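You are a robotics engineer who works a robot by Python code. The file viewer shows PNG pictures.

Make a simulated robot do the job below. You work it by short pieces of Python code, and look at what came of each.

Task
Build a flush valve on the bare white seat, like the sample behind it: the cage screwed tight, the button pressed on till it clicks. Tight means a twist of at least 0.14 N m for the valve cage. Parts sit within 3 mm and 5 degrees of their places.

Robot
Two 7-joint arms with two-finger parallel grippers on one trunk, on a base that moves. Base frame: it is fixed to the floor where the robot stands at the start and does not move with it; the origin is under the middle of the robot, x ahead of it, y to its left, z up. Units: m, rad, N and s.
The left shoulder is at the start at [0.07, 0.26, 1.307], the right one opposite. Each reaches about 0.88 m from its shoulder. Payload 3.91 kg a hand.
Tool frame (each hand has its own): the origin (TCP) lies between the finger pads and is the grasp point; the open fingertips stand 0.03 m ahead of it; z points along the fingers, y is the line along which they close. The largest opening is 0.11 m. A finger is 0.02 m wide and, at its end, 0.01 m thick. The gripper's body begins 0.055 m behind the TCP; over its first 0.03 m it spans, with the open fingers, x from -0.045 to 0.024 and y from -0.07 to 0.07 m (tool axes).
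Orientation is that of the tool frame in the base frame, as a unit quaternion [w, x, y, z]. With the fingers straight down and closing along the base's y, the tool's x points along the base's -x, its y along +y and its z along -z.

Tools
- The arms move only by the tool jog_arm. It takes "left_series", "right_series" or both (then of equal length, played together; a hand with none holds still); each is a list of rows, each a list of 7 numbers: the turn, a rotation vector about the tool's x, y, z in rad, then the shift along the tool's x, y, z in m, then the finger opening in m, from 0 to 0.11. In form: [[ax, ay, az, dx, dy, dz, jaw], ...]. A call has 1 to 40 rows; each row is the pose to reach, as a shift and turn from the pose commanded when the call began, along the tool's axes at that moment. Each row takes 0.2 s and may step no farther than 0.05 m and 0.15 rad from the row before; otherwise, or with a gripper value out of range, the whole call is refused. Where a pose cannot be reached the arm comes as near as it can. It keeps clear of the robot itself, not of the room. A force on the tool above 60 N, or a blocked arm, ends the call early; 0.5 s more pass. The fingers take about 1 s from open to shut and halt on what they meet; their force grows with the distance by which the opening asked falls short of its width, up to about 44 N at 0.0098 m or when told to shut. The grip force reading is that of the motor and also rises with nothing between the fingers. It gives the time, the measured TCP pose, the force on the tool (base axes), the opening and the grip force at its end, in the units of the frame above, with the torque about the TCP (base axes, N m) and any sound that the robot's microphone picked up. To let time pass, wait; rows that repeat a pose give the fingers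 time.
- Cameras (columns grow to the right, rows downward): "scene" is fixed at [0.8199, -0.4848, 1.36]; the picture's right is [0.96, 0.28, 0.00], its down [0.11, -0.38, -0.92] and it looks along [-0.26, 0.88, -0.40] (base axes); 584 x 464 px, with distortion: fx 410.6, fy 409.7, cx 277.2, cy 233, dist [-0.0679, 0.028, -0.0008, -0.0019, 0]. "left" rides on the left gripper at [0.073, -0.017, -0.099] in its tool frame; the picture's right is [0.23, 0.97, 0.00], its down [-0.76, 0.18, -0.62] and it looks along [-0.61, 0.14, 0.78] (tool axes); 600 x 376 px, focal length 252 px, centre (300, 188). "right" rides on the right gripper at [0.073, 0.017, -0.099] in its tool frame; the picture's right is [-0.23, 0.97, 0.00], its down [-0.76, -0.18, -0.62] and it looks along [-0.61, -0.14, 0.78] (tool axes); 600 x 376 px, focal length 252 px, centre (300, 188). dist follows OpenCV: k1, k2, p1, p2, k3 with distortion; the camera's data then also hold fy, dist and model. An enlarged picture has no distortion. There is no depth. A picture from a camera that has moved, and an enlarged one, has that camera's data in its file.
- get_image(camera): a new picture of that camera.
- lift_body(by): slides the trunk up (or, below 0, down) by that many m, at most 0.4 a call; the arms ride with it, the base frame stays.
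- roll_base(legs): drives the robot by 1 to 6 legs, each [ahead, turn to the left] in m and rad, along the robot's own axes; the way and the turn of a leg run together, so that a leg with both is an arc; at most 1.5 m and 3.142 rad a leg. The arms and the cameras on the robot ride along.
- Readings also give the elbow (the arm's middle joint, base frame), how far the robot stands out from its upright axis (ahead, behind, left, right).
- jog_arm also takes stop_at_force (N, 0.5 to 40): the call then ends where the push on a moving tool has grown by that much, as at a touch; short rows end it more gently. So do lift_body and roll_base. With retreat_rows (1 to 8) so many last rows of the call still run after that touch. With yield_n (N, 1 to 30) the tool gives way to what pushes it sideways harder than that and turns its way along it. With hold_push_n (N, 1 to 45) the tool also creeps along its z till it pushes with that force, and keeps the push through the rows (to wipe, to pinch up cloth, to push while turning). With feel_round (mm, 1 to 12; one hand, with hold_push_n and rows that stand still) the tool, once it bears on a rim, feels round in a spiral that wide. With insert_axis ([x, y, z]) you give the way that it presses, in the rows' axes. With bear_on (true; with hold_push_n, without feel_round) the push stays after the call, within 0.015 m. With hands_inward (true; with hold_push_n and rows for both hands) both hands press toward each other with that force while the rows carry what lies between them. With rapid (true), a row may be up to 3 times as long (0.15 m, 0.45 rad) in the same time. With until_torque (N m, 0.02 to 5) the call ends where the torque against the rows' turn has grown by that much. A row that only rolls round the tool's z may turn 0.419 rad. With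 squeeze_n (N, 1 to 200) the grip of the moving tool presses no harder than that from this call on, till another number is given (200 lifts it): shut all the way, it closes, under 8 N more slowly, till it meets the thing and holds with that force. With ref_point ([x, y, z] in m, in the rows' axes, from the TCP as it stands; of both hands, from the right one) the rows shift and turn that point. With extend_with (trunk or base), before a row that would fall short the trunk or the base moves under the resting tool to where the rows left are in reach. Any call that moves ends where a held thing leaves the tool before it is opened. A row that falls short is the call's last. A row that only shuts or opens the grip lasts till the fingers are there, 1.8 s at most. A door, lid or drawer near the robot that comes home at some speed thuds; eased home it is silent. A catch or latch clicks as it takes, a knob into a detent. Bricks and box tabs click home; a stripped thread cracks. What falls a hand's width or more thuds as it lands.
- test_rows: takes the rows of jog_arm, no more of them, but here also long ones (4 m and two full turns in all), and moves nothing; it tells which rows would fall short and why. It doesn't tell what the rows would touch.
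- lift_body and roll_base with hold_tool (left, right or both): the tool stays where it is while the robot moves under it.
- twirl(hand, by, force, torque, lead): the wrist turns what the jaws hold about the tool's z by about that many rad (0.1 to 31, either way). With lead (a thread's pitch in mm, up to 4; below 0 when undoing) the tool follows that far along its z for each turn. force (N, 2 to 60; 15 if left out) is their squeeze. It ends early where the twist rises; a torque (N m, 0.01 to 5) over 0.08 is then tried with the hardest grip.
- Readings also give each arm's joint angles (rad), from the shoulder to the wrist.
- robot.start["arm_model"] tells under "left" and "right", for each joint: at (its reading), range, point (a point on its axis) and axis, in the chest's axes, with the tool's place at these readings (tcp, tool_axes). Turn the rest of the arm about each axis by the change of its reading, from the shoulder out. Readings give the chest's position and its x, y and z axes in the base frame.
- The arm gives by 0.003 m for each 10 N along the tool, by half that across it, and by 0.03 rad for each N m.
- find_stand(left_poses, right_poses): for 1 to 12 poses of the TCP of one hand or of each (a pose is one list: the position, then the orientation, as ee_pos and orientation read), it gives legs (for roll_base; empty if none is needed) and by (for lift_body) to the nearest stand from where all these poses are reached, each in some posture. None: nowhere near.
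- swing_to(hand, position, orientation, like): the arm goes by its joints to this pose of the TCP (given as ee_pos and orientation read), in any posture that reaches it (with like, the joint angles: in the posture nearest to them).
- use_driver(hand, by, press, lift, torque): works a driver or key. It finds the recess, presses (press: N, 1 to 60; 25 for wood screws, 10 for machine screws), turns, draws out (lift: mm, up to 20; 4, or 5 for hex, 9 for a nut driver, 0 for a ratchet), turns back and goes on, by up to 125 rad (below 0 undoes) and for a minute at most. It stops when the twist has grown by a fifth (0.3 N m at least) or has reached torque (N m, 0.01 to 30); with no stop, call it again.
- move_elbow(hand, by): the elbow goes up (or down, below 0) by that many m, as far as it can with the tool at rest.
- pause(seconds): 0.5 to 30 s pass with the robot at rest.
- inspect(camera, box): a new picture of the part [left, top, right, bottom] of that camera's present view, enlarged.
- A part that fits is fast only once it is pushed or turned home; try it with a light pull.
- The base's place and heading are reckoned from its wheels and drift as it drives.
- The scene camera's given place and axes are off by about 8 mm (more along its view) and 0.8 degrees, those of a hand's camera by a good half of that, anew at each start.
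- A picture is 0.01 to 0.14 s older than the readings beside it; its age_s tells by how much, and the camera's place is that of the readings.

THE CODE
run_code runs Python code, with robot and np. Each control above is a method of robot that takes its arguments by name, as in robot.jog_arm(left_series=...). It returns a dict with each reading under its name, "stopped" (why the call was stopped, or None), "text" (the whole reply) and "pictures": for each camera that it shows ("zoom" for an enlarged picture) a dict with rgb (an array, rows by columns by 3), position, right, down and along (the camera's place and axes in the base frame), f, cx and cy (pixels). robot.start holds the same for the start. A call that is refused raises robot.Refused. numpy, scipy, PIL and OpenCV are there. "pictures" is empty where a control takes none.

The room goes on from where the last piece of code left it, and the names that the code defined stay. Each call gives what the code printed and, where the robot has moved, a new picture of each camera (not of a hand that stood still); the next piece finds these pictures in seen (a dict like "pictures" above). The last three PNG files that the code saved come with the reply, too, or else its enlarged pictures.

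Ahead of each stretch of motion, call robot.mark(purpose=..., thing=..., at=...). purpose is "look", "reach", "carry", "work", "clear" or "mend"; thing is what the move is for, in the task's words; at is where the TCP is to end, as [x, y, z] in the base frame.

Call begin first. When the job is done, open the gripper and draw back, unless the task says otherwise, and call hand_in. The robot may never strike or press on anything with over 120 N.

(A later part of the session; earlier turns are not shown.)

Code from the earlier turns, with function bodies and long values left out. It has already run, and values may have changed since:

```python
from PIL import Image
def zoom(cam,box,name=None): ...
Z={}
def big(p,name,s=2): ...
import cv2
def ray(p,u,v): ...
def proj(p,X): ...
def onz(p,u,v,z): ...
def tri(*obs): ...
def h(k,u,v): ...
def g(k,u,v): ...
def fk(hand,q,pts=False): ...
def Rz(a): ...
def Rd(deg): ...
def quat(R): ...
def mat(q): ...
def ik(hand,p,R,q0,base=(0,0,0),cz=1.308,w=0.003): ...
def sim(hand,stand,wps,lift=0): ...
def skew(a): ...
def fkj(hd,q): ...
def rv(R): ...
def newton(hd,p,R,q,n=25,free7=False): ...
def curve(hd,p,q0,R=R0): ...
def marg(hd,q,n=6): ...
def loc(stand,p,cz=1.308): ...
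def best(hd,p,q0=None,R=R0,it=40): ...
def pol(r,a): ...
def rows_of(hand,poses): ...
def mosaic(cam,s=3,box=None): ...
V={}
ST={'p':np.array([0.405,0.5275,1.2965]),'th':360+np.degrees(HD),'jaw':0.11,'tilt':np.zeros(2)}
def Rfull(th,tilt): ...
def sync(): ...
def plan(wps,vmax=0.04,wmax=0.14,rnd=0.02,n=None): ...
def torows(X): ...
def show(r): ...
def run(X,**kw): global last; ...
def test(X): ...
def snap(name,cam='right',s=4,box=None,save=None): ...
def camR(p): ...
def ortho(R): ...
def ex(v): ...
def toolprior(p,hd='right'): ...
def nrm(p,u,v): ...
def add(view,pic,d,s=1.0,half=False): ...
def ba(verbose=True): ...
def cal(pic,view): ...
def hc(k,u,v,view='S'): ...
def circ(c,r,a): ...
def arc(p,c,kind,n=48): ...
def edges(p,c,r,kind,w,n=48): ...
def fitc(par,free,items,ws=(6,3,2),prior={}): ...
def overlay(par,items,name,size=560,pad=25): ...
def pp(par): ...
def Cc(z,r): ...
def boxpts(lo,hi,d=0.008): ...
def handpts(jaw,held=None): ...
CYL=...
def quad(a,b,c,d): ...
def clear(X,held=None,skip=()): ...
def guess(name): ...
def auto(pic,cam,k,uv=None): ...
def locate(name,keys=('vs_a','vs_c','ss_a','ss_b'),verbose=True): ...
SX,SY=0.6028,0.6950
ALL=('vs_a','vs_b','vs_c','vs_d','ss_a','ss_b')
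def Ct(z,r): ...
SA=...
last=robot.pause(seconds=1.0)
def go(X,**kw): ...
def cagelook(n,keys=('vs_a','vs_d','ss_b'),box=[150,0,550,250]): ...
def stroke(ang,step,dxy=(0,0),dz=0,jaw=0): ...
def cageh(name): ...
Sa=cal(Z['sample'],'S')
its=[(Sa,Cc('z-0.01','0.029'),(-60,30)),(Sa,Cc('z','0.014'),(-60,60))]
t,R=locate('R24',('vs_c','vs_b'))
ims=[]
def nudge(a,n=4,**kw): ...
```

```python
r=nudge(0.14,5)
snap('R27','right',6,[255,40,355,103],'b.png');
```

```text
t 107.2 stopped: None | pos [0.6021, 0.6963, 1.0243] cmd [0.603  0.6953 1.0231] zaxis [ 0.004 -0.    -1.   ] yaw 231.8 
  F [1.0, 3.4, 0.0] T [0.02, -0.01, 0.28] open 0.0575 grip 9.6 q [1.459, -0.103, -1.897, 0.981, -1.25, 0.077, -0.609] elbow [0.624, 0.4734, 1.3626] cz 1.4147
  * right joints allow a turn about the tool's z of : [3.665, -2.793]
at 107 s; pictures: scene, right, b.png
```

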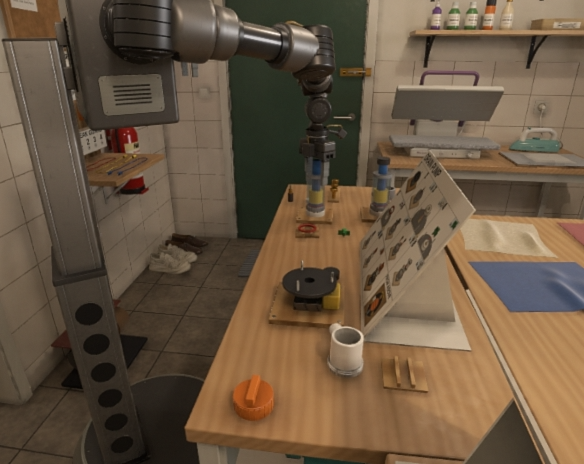

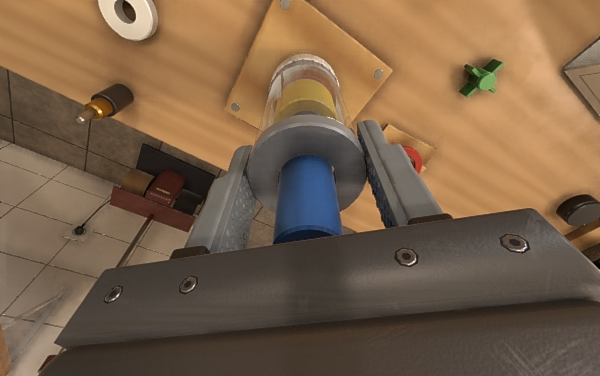

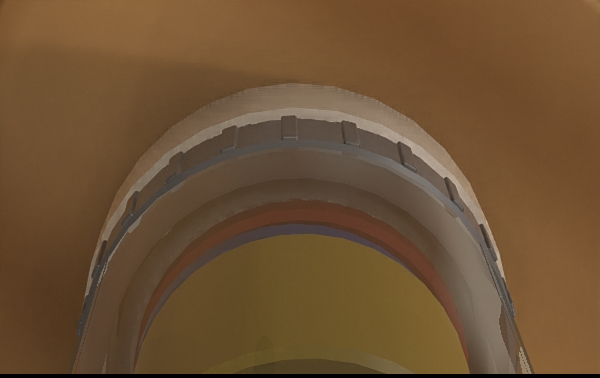

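```python
robot.mark(purpose='clear',thing='valve cage, screwed tight',at=[SX,SY,1.12])
r=run([[*ST['p'],ST['th'],0.072]])
CYL['cage']=(SX,SY,0.029,1.0235)
BX,BY=0.7076,0.3288
wps=[(SX,SY,1.125,236,0.072),(0.66,0.48,1.07,258,0.065),(BX-0.005,BY+0.01,0.995,270,0.06),(BX,BY,0.945,270,0.06)]
X=plan(wps,rnd=0.018,vmax=0.036);clear(X)
robot.mark(purpose='reach',thing='button of the flush valve',at=[BX,BY,0.9128])
r=go(X)
snap('R28','right',3,[150,0,550,250],'a.png')
snap('S28','scene',6,[275,150,372,300],'b.png');
```

```text
t 108.5 stopped: None | pos [0.6014, 0.6961, 1.0245] cmd [0.603  0.6953 1.0231] zaxis [ 0.003 -0.005 -1.   ] yaw 231.2 
  F [-0.3, 0.4, -0.1] T [-0.01, -0.02, 0.02] open 0.0719 grip 0.0 q [1.457, -0.103, -1.894, 0.983, -1.253, 0.075, -0.599] elbow [0.624, 0.4734, 1.3626] cz 1.4145
  * left_mean force : [-0.19, 0.1, 0.21]
  * right_mean force : [0.29, 0.67, -0.4]
  * right joints allow a turn about the tool's z of : [3.665, -2.793]
clear {'tube': (0.019, 0), 'cage': (0.007, 1), 'float': (0.032, 0), 'pin': (0.037, 0), 'button': (0.018, 17), 'card': (0.037, 17), 'table': (0.035, 17), 'pumpboard': (0.045, 17), 'pump': (0.045, 17)} of 18
t 112.5 stopped: None | pos [0.7101, 0.3293, 0.9463] cmd [0.7076 0.3288 0.945 ] zaxis [ 0.003  0.    -1.   ] yaw 270.5 
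  F [0.1, 0.0, 0.3] T [0.03, 0.01, 0.03] open 0.0615 grip 0.0 q [1.407, 0.852, -2.159, 1.897, -0.915, -0.319, -1.426] elbow [0.7772, 0.1545, 1.3542] cz 1.415
  * right joints allow a turn about the tool's z of : [4.538, -1.571]
at 112 s; pictures: scene, right, a.png, b.png
```

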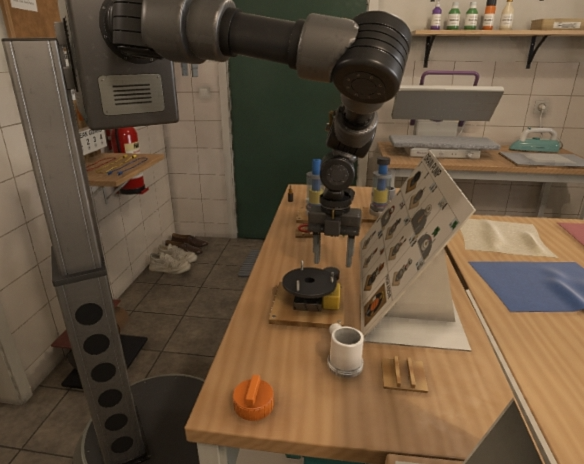

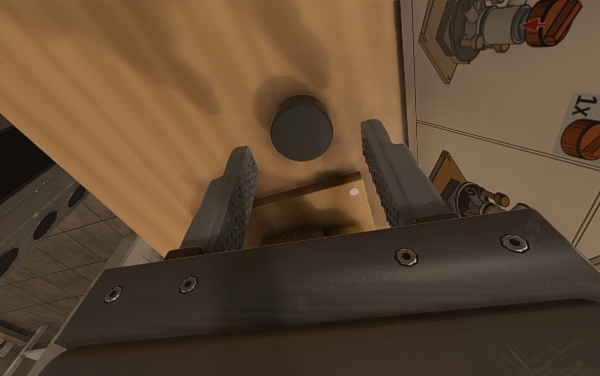

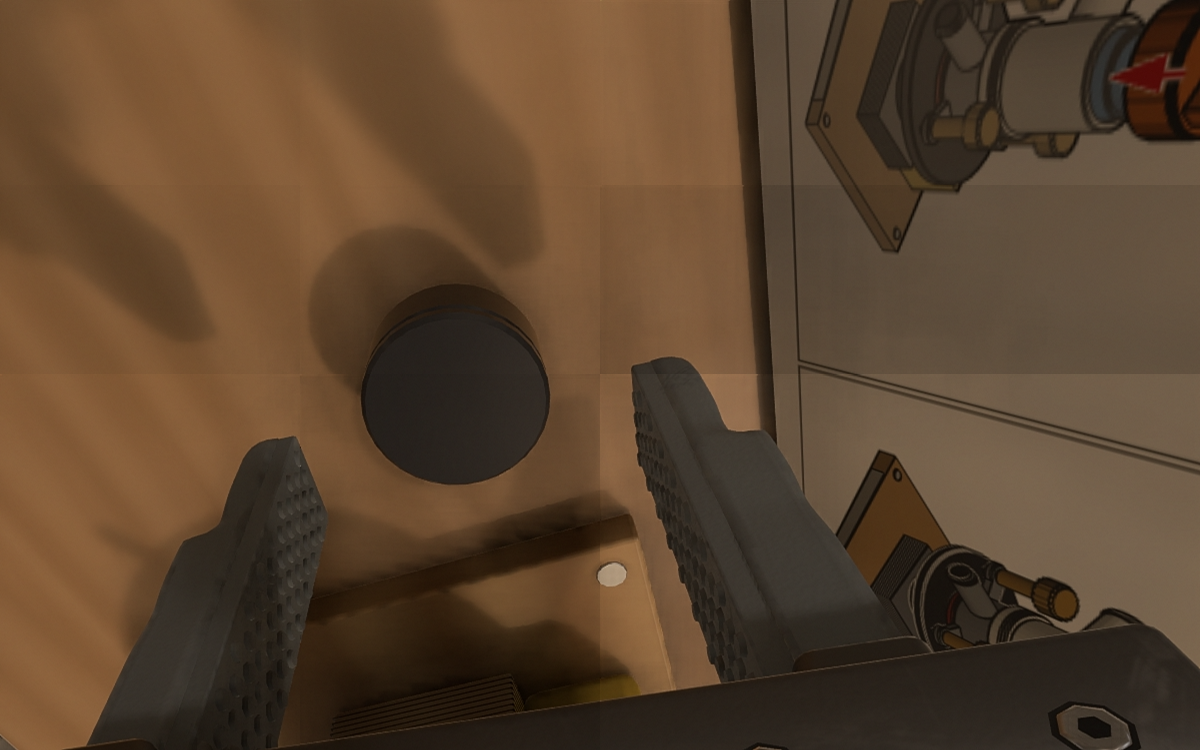

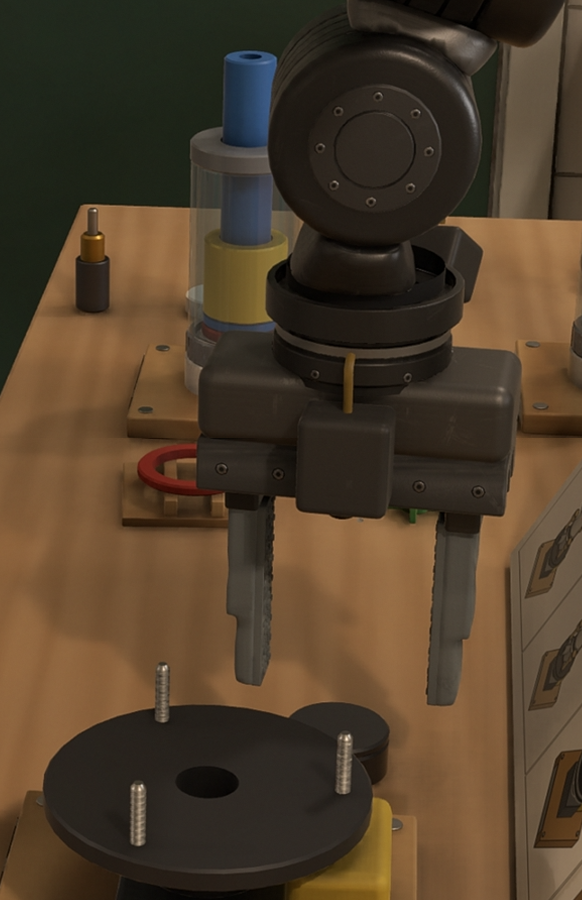

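```python
t,R=locate('R28',('ps_c',))
Rh=cal(V['R28'],'R28');Sc=cal(V['S28'],'S')
it=[(Rh,Cc('z-0.0005','r'),(100,260)),(Rh,Cc('0.8806','r2'),(-60,60)),(Sc,Cc('z-0.0002','r-0.0005'),(100,230))]
q=fitc(dict(x=BX,y=BY,z=0.898,r=0.0195,r2=0.0195),['x','y','z','r','r2'],it,(6,3,2));pp(q);overlay(q,it,'a.png')
d=R.T@([q['x'],q['y'],q['z']]-t);print(d)
assert abs(q['x']-BX)<0.0015 and abs(q['y']-BY)<0.0015 and abs(q['z']-0.898)<0.0015
BU=q
ST['p']=t.copy();ST['th']=270.3
X=plan([(q['x'],q['y'],0.9128,270.3,0.054)],vmax=0.014)
r=run(X)
snap('R29','right',4,[230,95,380,189])
t,R=toolprior(V['R29']);Rh=cal(V['R29'],guess('R29'))
it=[(Rh,Cc('z-0.0005','r'),(100,260)),(Rh,Cc('z-0.0174','r2'),(-60,60))]
q=fitc(BU,['x','y','z'],it,(12,6,3,2));pp(q);d=R.T@([q['x'],q['y'],q['z']]-t);print(d);overlay(q,it,'b.png')
if not r['stopped'] and np.abs(d[:2]).max()<0.0025 and q['_mad']<0.6 and np.linalg.norm(r['right_ft_force'])<4:
    r=run([[*ST['p'],ST['th'],0.0]],squeeze_n=38)
```

```text
tool [0.7106 0.329  0.9462] z [ 0.0037 -0.0005 -1.    ] prior [0.7104 0.329  0.9461] res [ 0. -0.] mad [0.3]
{'x': 0.7079, 'y': 0.3287, 'z': 0.8979, 'r': 0.0199, 'r2': 0.0199, '_mad': 0.2363}
[-0.0002 -0.0029  0.0482]
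t 113.7 stopped: None | pos [0.7083, 0.329, 0.9139] cmd [0.7079 0.3287 0.9128] zaxis [ 0.003 -0.003 -1.   ] yaw 270.3 
  F [0.4, 0.1, 1.0] T [0.04, -0.02, 0.0] open 0.0543 grip 0.1 q [1.328, 0.824, -2.161, 1.82, -0.848, -0.337, -1.475] elbow [0.7711, 0.163, 1.3326] cz 1.415
  * right joints allow a turn about the tool's z of : [4.538, -1.571]
{'x': 0.7078, 'y': 0.3297, 'z': 0.8978, 'r': 0.0199, 'r2': 0.0199, '_mad': 0.1999}
[ 0.0005 -0.0007  0.0155]
t 114.7 stopped: None | pos [0.7085, 0.3291, 0.9138] cmd [0.7079 0.3287 0.9128] zaxis [ 0.003 -0.003 -1.   ] yaw 270.3 
  F [-0.7, -1.3, 0.6] T [0.0, -0.01, 0.0] open 0.0382 grip 34.5 q [1.326, 0.824, -2.161, 1.819, -0.85, -0.337, -1.475] elbow [0.7711, 0.163, 1.3326] cz 1.415
  * left_mean force : [-0.11, -0.01, -0.22]
  * right_mean force : [0.24, -0.13, 0.29]
  * right joints allow a turn about the tool's z of : [4.538, -1.571]
at 115 s; pictures: scene, right, a.png, b.png
```

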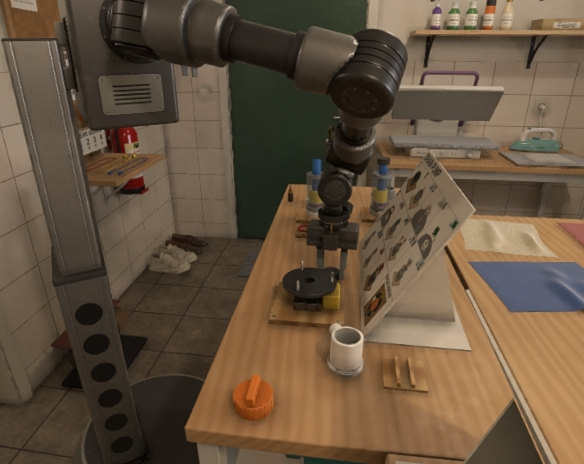

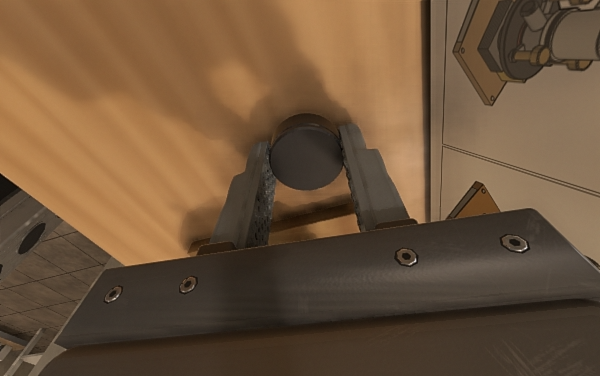

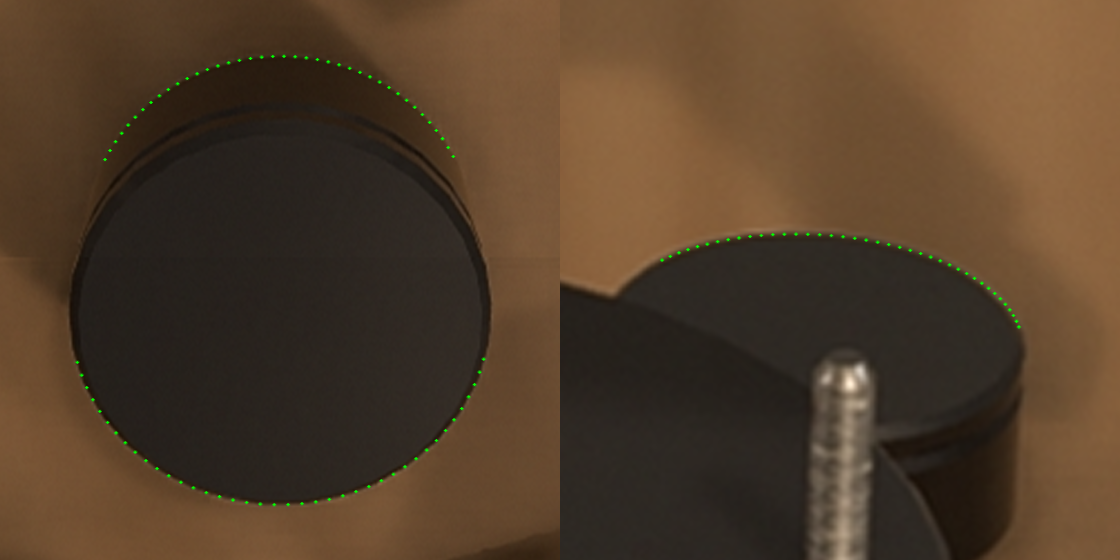

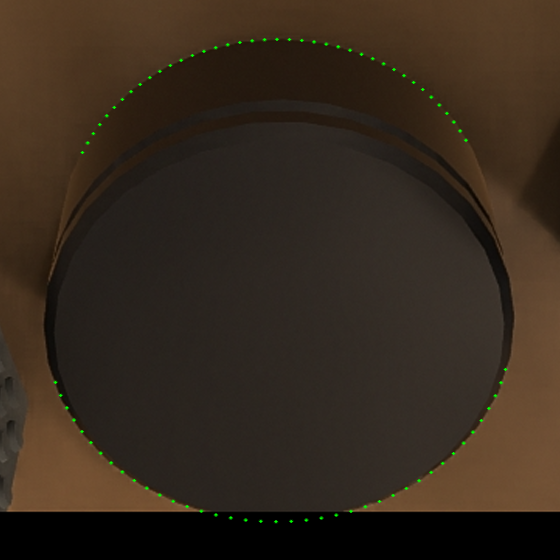

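```python
robot.mark(purpose='carry',thing='button onto the top of the blue tube',at=[SX,SY,1.0855])
X=plan([(BX-0.002,BY+0.003,0.975,270.3,0),(0.665,0.46,1.08,272,0),(0.62,0.63,1.135,275,0),(SX+0.0015,SY,1.133,275,0),(SX+0.0015,SY,1.111,275,0)],vmax=0.035,rnd=0.015)
Xc=X.copy();Xc[:,4]=0.039;clear(Xc,held=[(0.02,0.0155,0.0335)],skip=('button',))
r=go(X)
snap('R30','right',3,[200,0,600,250],'a.png')
snap('S30','scene',6,[270,120,367,227],'b.png')
t,R=locate('R30',ALL)
Rh=cal(V['R30'],'R30');Sc=cal(V['S30'],'S')
```

```text
clear {'card': (0.034, 0), 'table': (0.006, 0), 'pump': (0.026, 0), 'pumpboard': (0.032, 0), 'tube': (0.013, 16)} of 17
t 118.5 stopped: None | pos [0.6026, 0.6947, 1.1094] cmd [0.6043 0.695  1.111 ] zaxis [ 0.003  0.    -1.   ] yaw 275.3 
  F [-1.2, -0.6, 0.3] T [-0.01, 0.0, 0.01] open 0.0382 grip 34.3 q [1.688, -0.079, -1.984, 1.182, -1.22, 0.262, -1.201] elbow [0.6361, 0.47, 1.4453] cz 1.4137
  * right joints allow a turn about the tool's z of : [4.363, -2.094]
Traceback (most recent call last):
  File "code65", line 7, in <module>
    t,R=locate('R30',ALL)
        ~~~~~~^^^^^^^^^^^
  File "code30", line 6, in locate
    q=fitc(dict(x=X[0],y=X[1],z=X[2],r=0.0038),['x','y'],[(p,Cc('z','r'),'all')],(7,4,2))
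  File "code20", line 28, in fitc
    s=least_squares(f,[par[k] for k in free],loss='cauchy',f_scale=0.3*w,x_scale=0.001);par.update(zip(free,map(float,s.x)))
  File "code20", line 27, in f
    return np.concatenate([((proj(p,circ(*fn(q),a))-uv)*nn).sum(1) for (p,fn,_),(a,uv,nn) in zip(items,E) if len(a)]+[[(q[k]-m)/s] for k,(m,s) in prior.items()])
           ~~~~~~~~~~~~~~^^^^^^^^^^^^^^^^^^^^^^^^^^^^^^^^^^^^^^^^^^^^^^^^^^^^^^^^^^^^^^^^^^^^^^^^^^^^^^^^^^^^^^^^^^^^^^^^^^^^^^^^^^^^^^^^^^^^^^^^^^^^^^^^^^^^^^^^
ValueError: need at least one array to concatenate
at 119 s; pictures: scene, right, a.png, b.png
```

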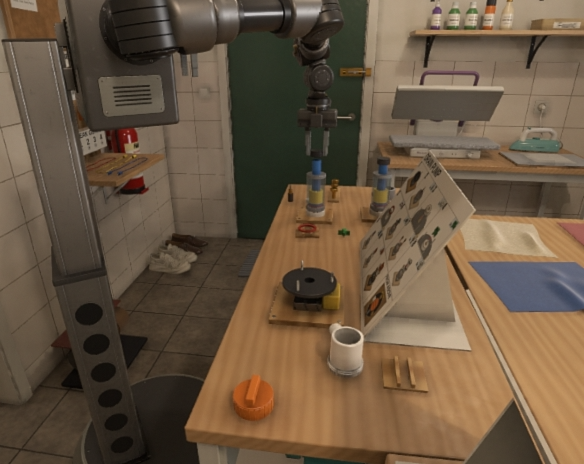

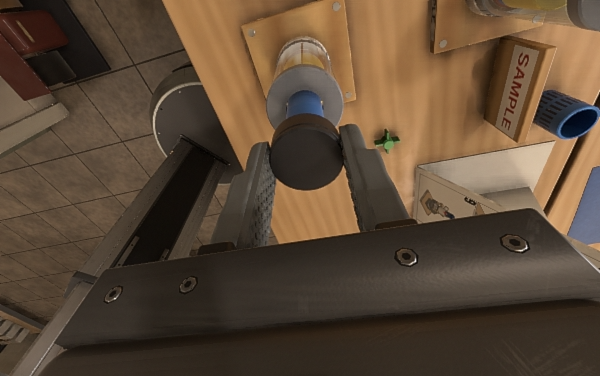

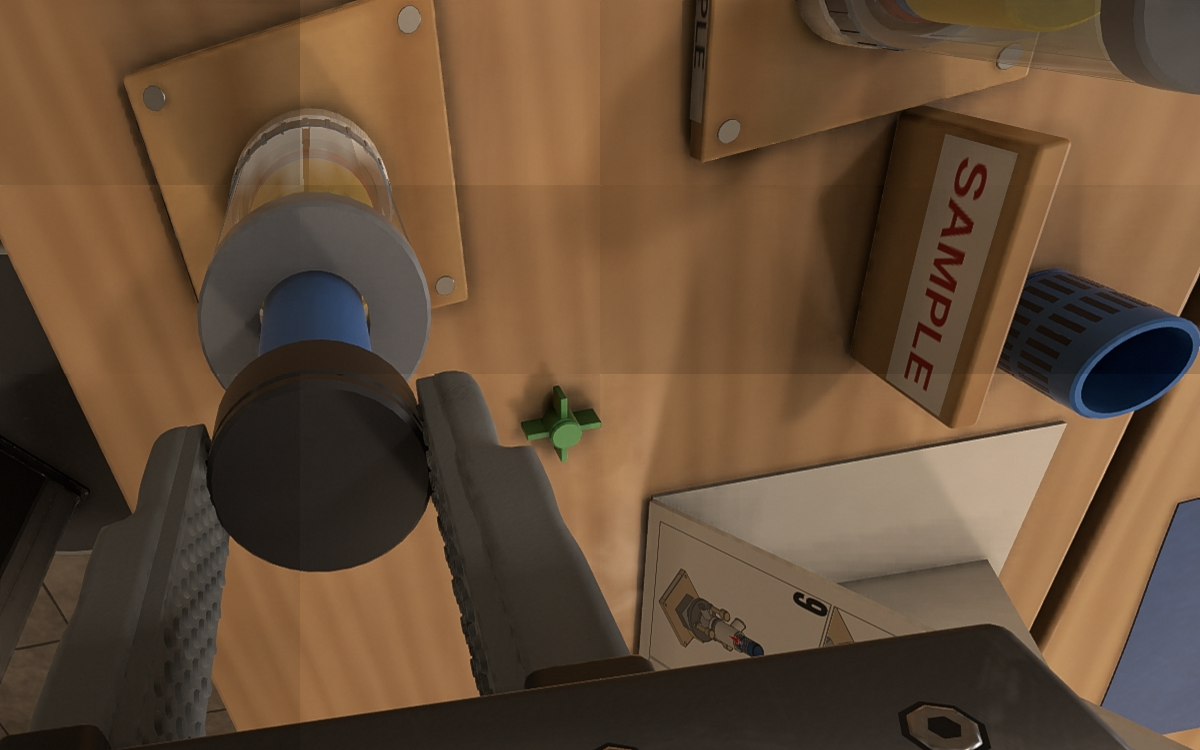

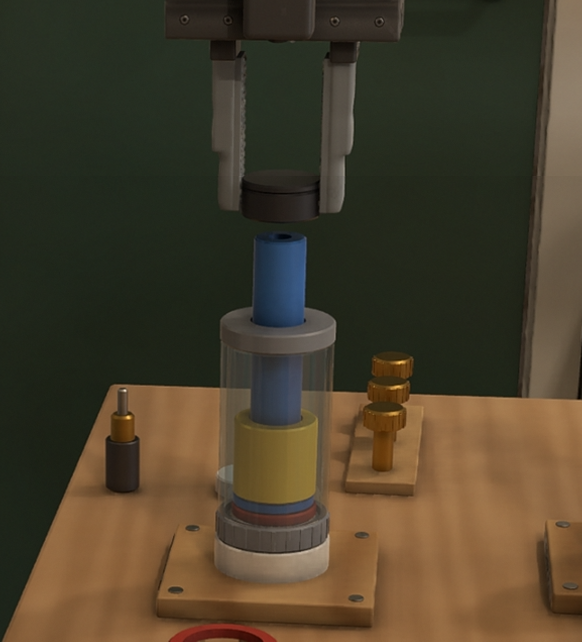

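```python
t,R=locate('R30',('vs_b','vs_c','vs_d','ss_a'))
Rh=cal(V['R30'],'R30');Sc=cal(V['S30'],'S')
it=[(Rh,Cc('z-0.0005','0.0199'),(110,250)),(Rh,Cc('z-0.0174','0.0199'),(-60,60)),(Sc,Cc('z-0.0176','0.0197'),(-60,60)),(Sc,Cc('z','0.019'),(120,240))]
q=fitc(dict(x=t[0],y=t[1],z=t[2]-0.0155),['x','y','z'],it,(6,3,2));pp(q);overlay(q,it,'a.png',700)
bt=R.T@([q['x'],q['y'],q['z']]-t);print(bt)
it=[(Sc,Cc('z','0.00565'),'all'),(Sc,Cc('z','0.012'),(100,260))]
pp(fitc(dict(x=SX,y=SY,z=1.066),['x','z'],it,(4,3,2)))
it=[(Rh,Cc('z','0.014'),(-80,80)),(Rh,Cc('z-0.01','0.029'),(-50,50)),(Rh,Cc('z-0.0007','0.029'),(80,120)),(Rh,Cc('z-0.0007','0.029'),(-120,-80)),(Sc,Cc('z-0.01','0.029'),(-70,70)),(Sc,Cc('z','0.014'),(-60,60))]
c=fitc(dict(x=SX,y=SY,z=1.0235),['x','y','z'],it,(4,3,2));pp(c);overlay(c,it,'b.png',700)
```

```text
tool [0.6031 0.694  1.11  ] z [ 0.0034  0.0009 -1.    ] prior [0.6023 0.6943 1.1101] res [ 0.6 -0.1 -0.7  0.3 -0.2  0.5  0.5 -0.6] mad [0.75, 0.35, 0.48, 0.26]
{'x': 0.6031, 'y': 0.6947, 'z': 1.0955, '_mad': 0.393}
[ 0.0007 -0.0001  0.0145]
{'x': 0.6029, 'y': 0.695, 'z': 1.0661, '_mad': 0.0313}
{'x': 0.603, 'y': 0.6953, 'z': 1.0234, '_mad': 0.2153}
at 119 s; pictures: a.png, b.png
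```

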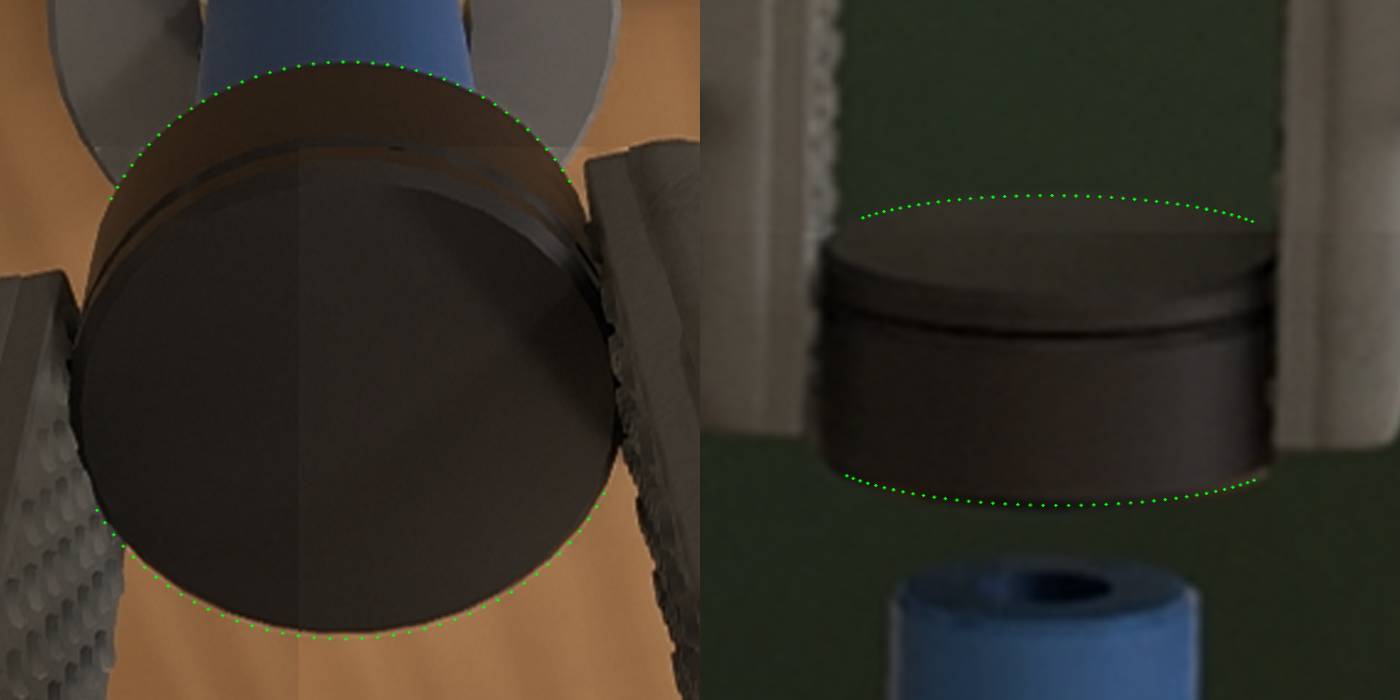

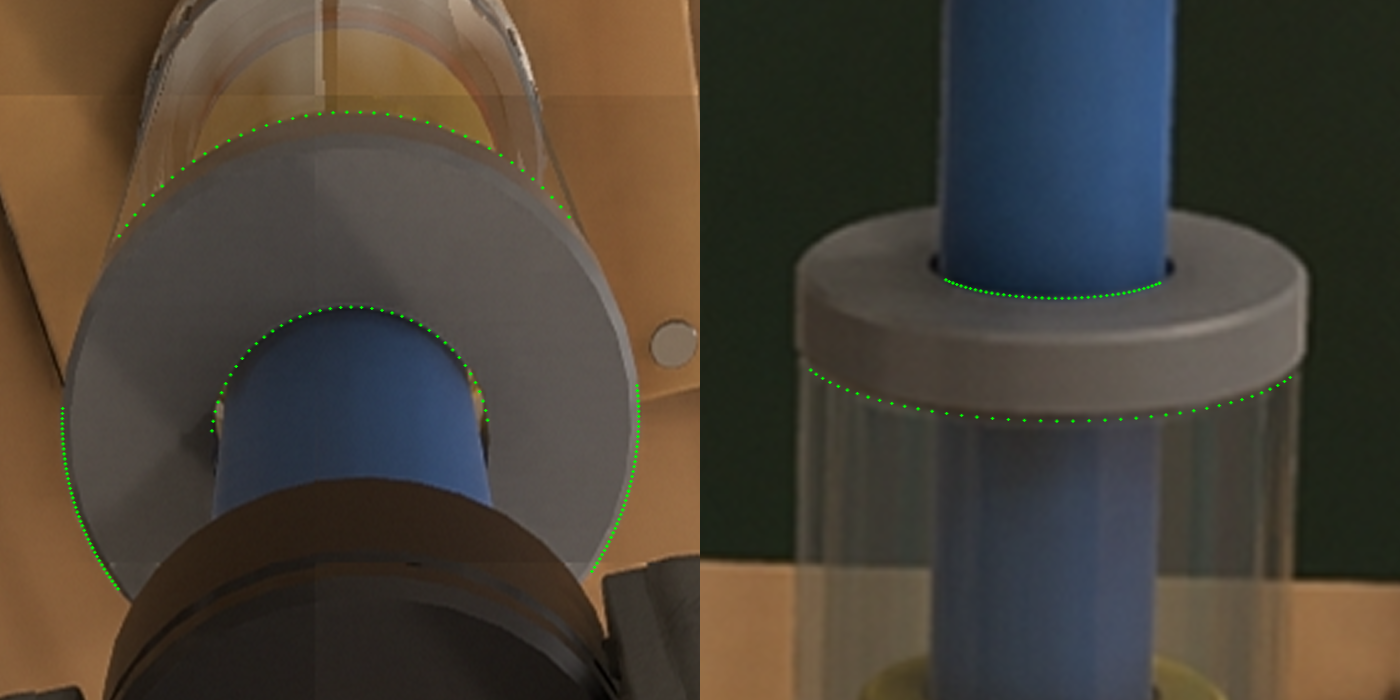

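```python
ST['p']=t.copy()
tx,ty=t[0]-0.0002,t[1]+0.0005
X=plan([(tx,ty,t[2]-0.003,275,0),(tx,ty,1.083,275,0)],vmax=0.002,rnd=0.0005)
r=go(X,stop_at_force=6)
snap('R31','right',3,[200,0,600,250],'a.png')
snap('S31','scene',6,[270,120,367,227],'b.png')
t,R=locate('R31',('vs_b','vs_d','ss_a'));print('button top',t+R@bt)
```

```text
t 122.2 stopped: None | pos [0.6018, 0.696, 1.085] cmd [0.6029 0.6945 1.083 ] zaxis [ 0.003  0.    -1.   ] yaw 275.3 
  F [-0.6, 0.2, 4.3] T [-0.03, 0.04, 0.02] open 0.0382 grip 34.1 q [1.642, -0.089, -2.009, 1.148, -1.19, 0.237, -1.213] elbow [0.6313, 0.4707, 1.4276] cz 1.4138
  * right joints allow a turn about the tool's z of : [4.363, -2.094]
  * heard : snap
tool [0.6029 0.6948 1.0847] z [ 0.0046  0.0019 -1.    ] prior [0.6023 0.6958 1.0851] res [ 0.5 -0.4 -0.4  0.5  0.1  0. ] mad [0.71, 0.47, 0.48]
button top [0.6028 0.6955 1.0702]
at 122 s; pictures: scene, right, a.png, b.png
```

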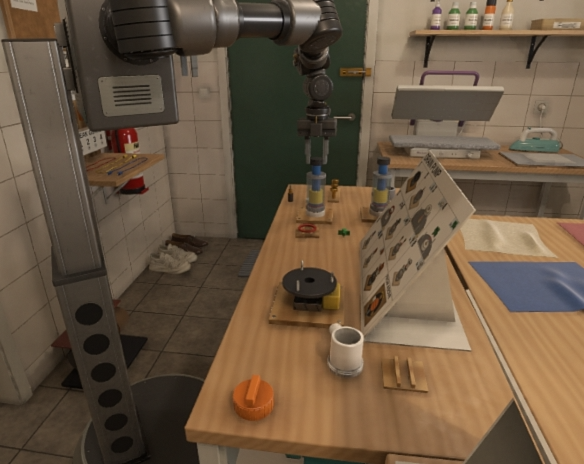

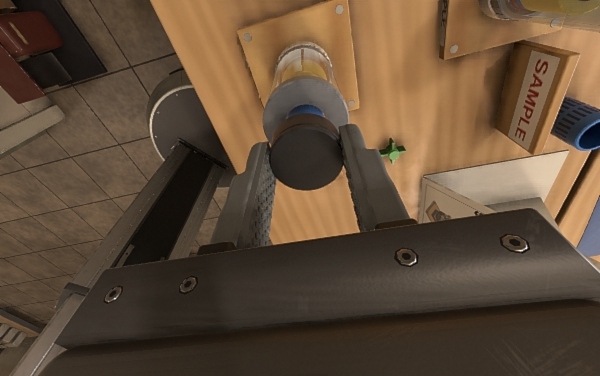

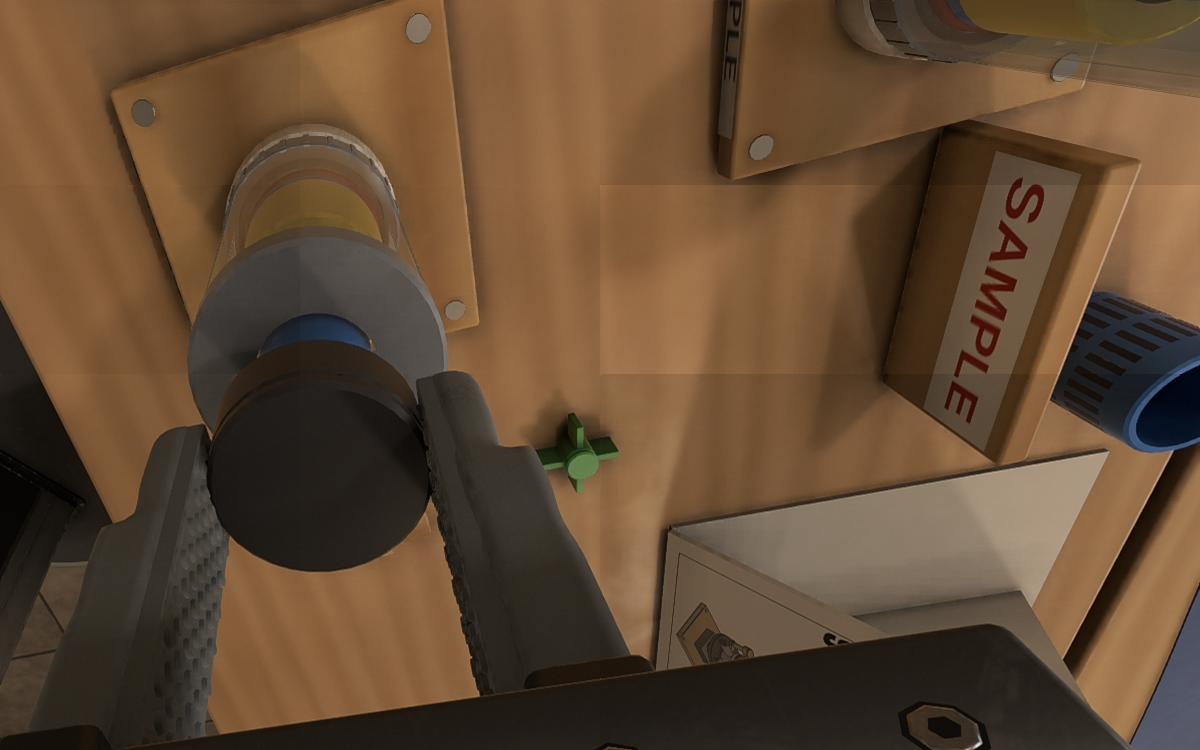

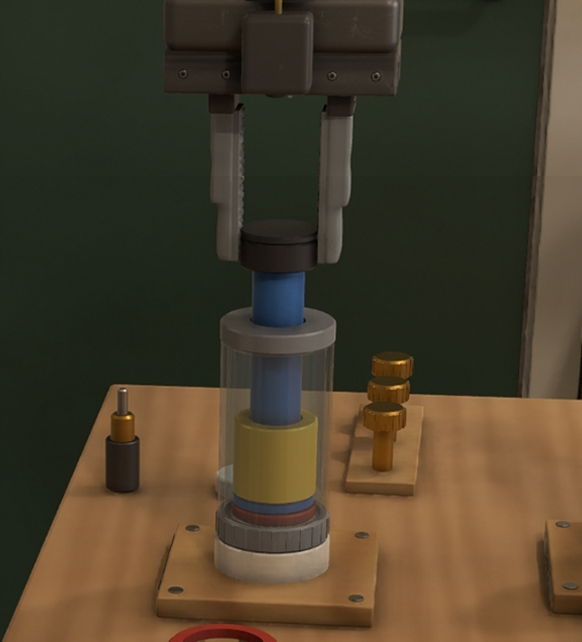

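```python
snap('L31','left',6,[0,55,100,118],'a.png')
robot.mark(purpose='work',thing='check the button with a light pull',at=[float(tx),float(ty),1.0885])
X=np.array([[tx,ty,z,275,0] for z in np.linspace(1.083,1.0885,7)[1:]])
r=go(X,stop_at_force=8)
snap('S32','scene',6,[270,120,367,227],'b.png')
snap('L32','left',6,[0,55,100,118],'c.png');
```

```text
t 123.7 stopped: None | pos [0.6026, 0.6959, 1.0876] cmd [0.6029 0.6945 1.0885] zaxis [ 0.003  0.    -1.   ] yaw 275.3 
  F [0.0, 0.0, -1.4] T [-0.02, -0.03, 0.0] open 0.0382 grip 33.5 q [1.649, -0.091, -2.005, 1.148, -1.196, 0.244, -1.213] elbow [0.6323, 0.4735, 1.4293] cz 1.4137
  * right joints allow a turn about the tool's z of : [4.363, -2.094]
at 124 s; pictures: scene, right, a.png, b.png, c.png
```

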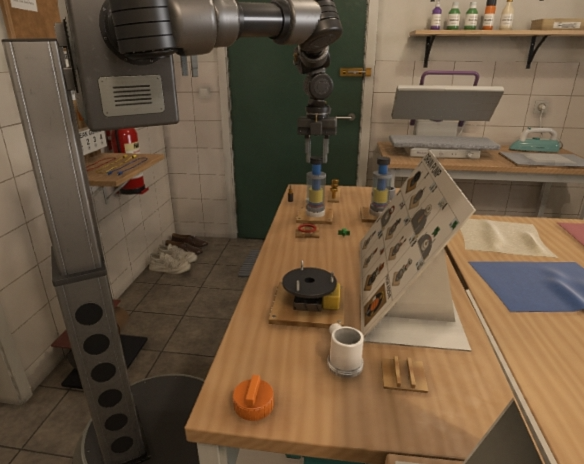

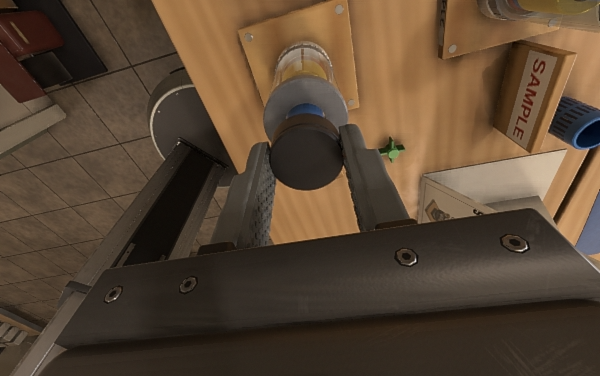

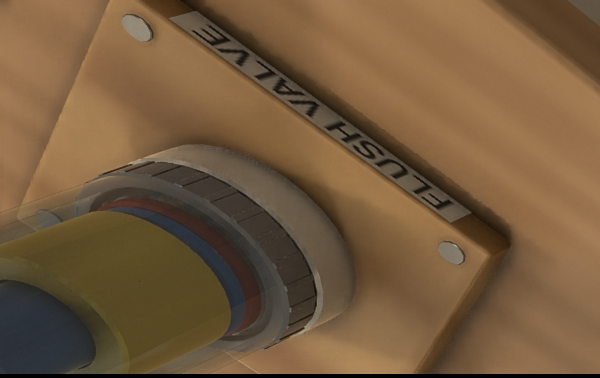

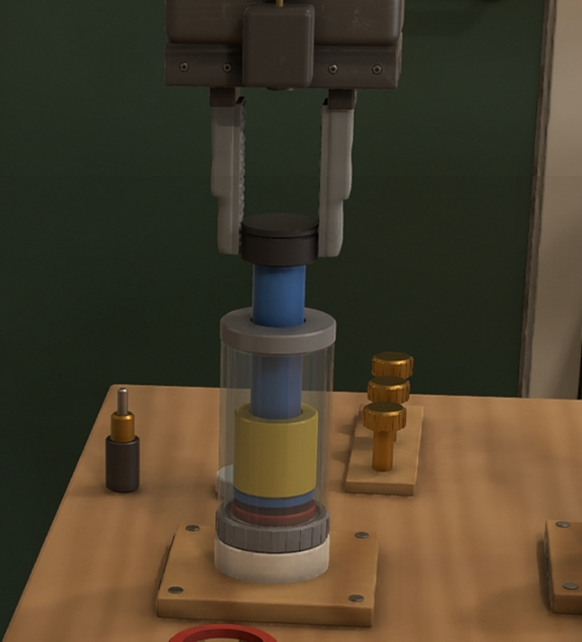

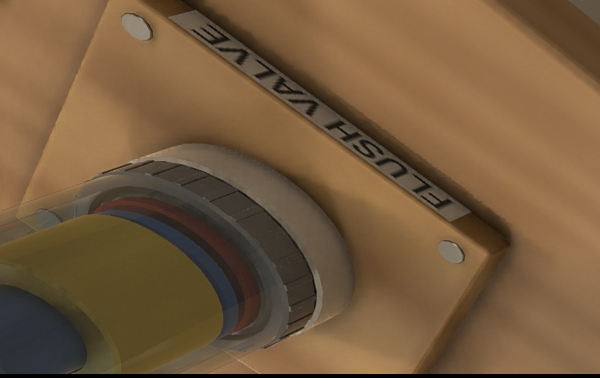

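```python
robot.mark(purpose='work',thing='press the button and tube back down onto the seal',at=[float(tx),float(ty),1.0847])
X=np.array([[tx,ty,z,275,0] for z in np.linspace(1.0885,1.0822,6)[1:]])
r=go(X)
robot.mark(purpose='clear',thing='finished flush valve',at=[0.57,0.60,1.19])
r=run([[tx,ty,1.0843,275,0],[tx,ty,1.0843,275,0.06]])
X=plan([(tx,ty,1.15,275,0.075),(0.57,0.60,1.19,275,0.085)],vmax=0.03,rnd=0.015)
r=go(X)
snap('S33','scene',6,[290,145,405,230],'a.png')
snap('R33','right',3,[200,0,600,250],'b.png')
snap('L33','left',6,[0,55,100,190],'c.png');
```

```text
t 124.9 stopped: None | pos [0.602, 0.6964, 1.0866] cmd [0.6029 0.6945 1.0822] zaxis [ 0.003  0.    -1.   ] yaw 275.3 
  F [-0.6, 0.7, 4.2] T [-0.07, 0.01, 0.02] open 0.0382 grip 33.5 q [1.642, -0.093, -2.011, 1.14, -1.19, 0.241, -1.216] elbow [0.6308, 0.4714, 1.4261] cz 1.4128
  * right joints allow a turn about the tool's z of : [4.363, -2.094]
t 125.8 stopped: None | pos [0.6019, 0.6967, 1.0865] cmd [0.6029 0.6945 1.0843] zaxis [ 0.004 -0.001 -1.   ] yaw 275.3 
  F [0.3, 0.6, 0.8] T [0.02, 0.02, -0.05] open 0.0599 grip 0.0 q [1.642, -0.093, -2.011, 1.143, -1.192, 0.241, -1.215] elbow [0.6315, 0.471, 1.4284] cz 1.4132
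  * right joints allow a turn about the tool's z of : [4.363, -2.094]
t 128.0 stopped: None | pos [0.5692, 0.6026, 1.1904] cmd [0.57 0.6  1.19] zaxis [ 0.006 -0.003 -1.   ] yaw 275.3 
  F [-0.3, 0.3, 0.1] T [-0.02, 0.01, -0.02] open 0.0852 grip 0.1 q [1.913, 0.124, -1.934, 1.784, -1.196, 0.264, -0.836] elbow [0.6752, 0.4032, 1.5302] cz 1.4141
  * right joints allow a turn about the tool's z of : [3.84, -2.269]
at 128 s; pictures: scene, right, a.png, b.png, c.png
```

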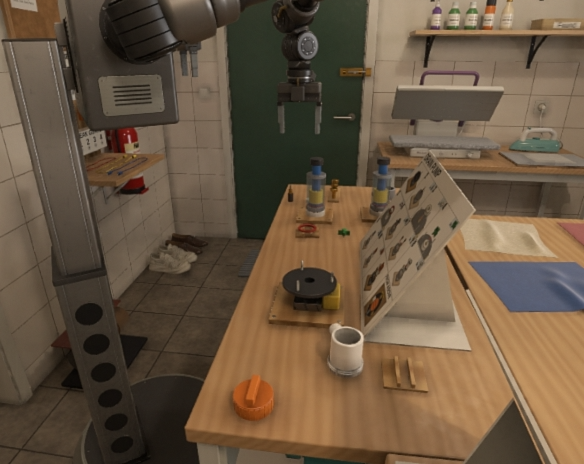

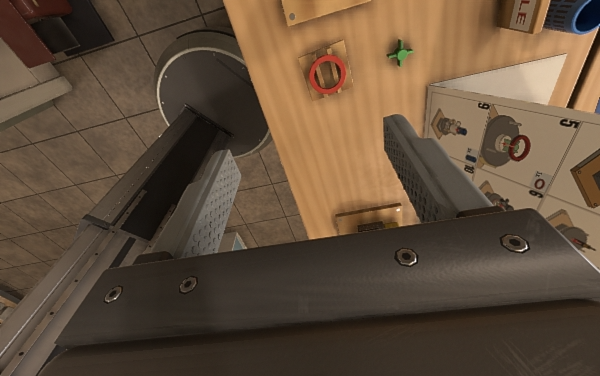

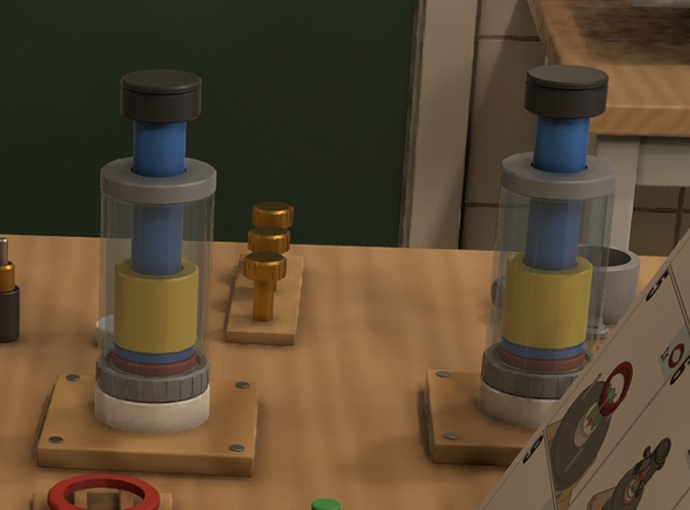

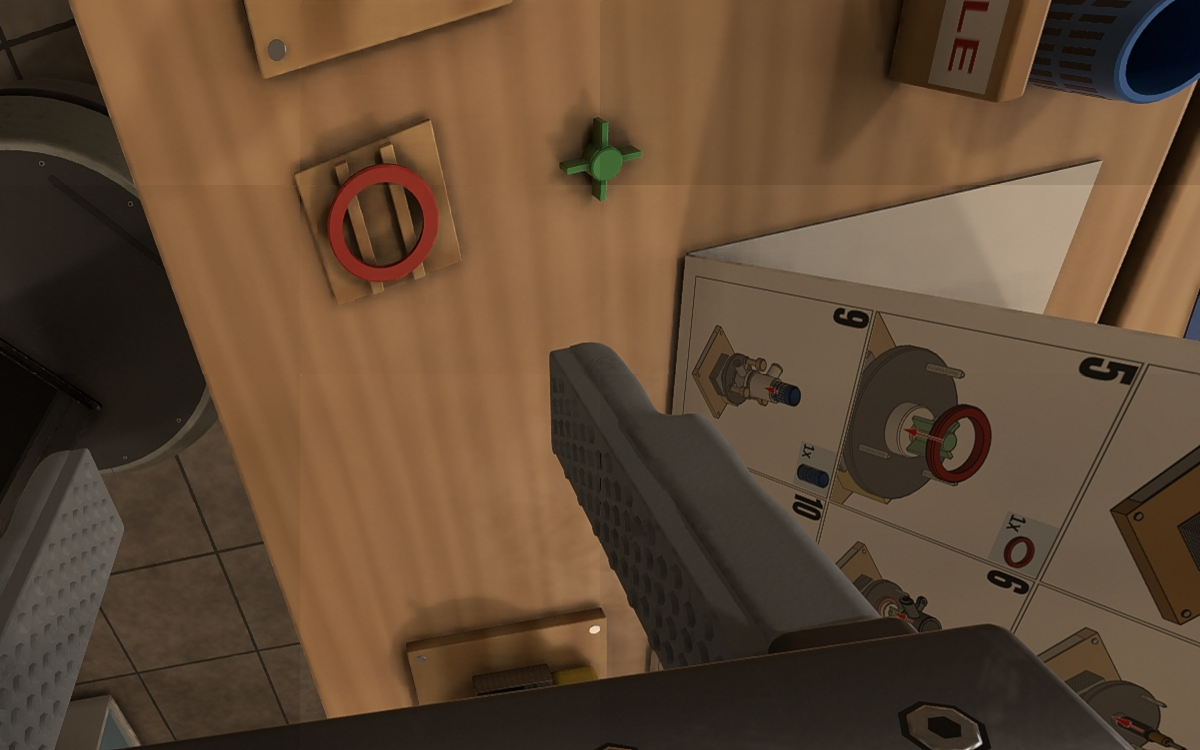

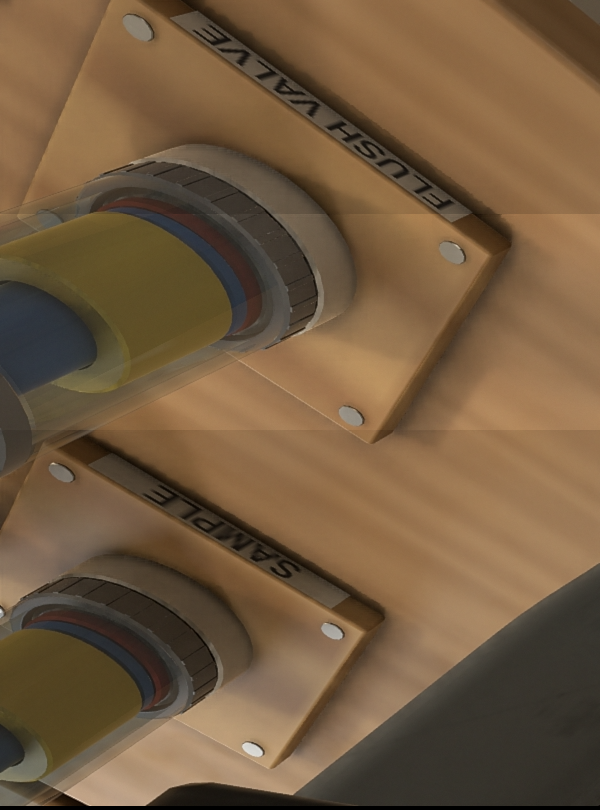

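```python
Sc=cal(V['S33'],'S')
for nm,(x,y) in (('built',(SX,0.6952)),('sample',(SA['x'],SA['y']))):
    it=[(Sc,Cc('zb0','0.0197'),(-60,60)),(Sc,Cc('zb1','0.019'),(120,240)),(Sc,Cc('zc','0.029'),(-60,60)),(Sc,Cc('zf','0.021'),(-60,60)),(Sc,Cc('zs','0.021'),(-60,60))]
    q=fitc(dict(x=x,y=y,zb0=1.0526,zb1=1.0703,zc=1.0135,zf=0.9322,zs=0.926),['x','zb0','zb1','zc','zf','zs'],it,(4,3,2));print(nm);pp(q)
a=robot.start['pictures']['scene']['rgb'];b=robot.get_image(camera='scene')['pictures']['scene']['rgb']
d=np.clip(np.abs(a.astype(float)-b*(a[300:,200:].mean()/b[300:,200:].mean()))*4,0,255).astype(np.uint8)
Image.fromarray(np.hstack([a,b,d])).save('a.png')
```

```text
built
{'x': 0.6033, 'y': 0.6952, 'zb0': 1.0523, 'zb1': 1.0704, 'zc': 1.0143, 'zf': 0.9328, 'zs': 0.9273, '_mad': 0.1035}
sample
{'x': 0.798, 'y': 0.7481, 'zb0': 1.0525, 'zb1': 1.0704, 'zc': 1.0143, 'zf': 0.9331, 'zs': 0.9274, '_mad': 0.2037}
at 128 s; pictures: a.png
```

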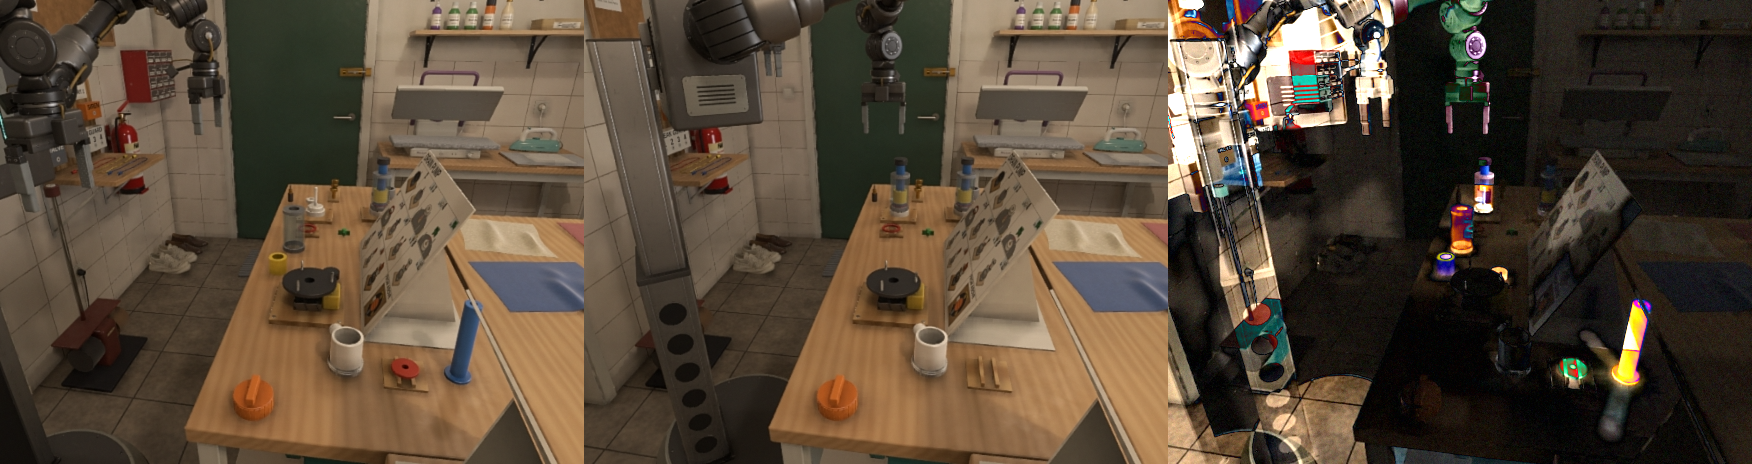

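Request:
hand_in()

```text
Handed in.
```

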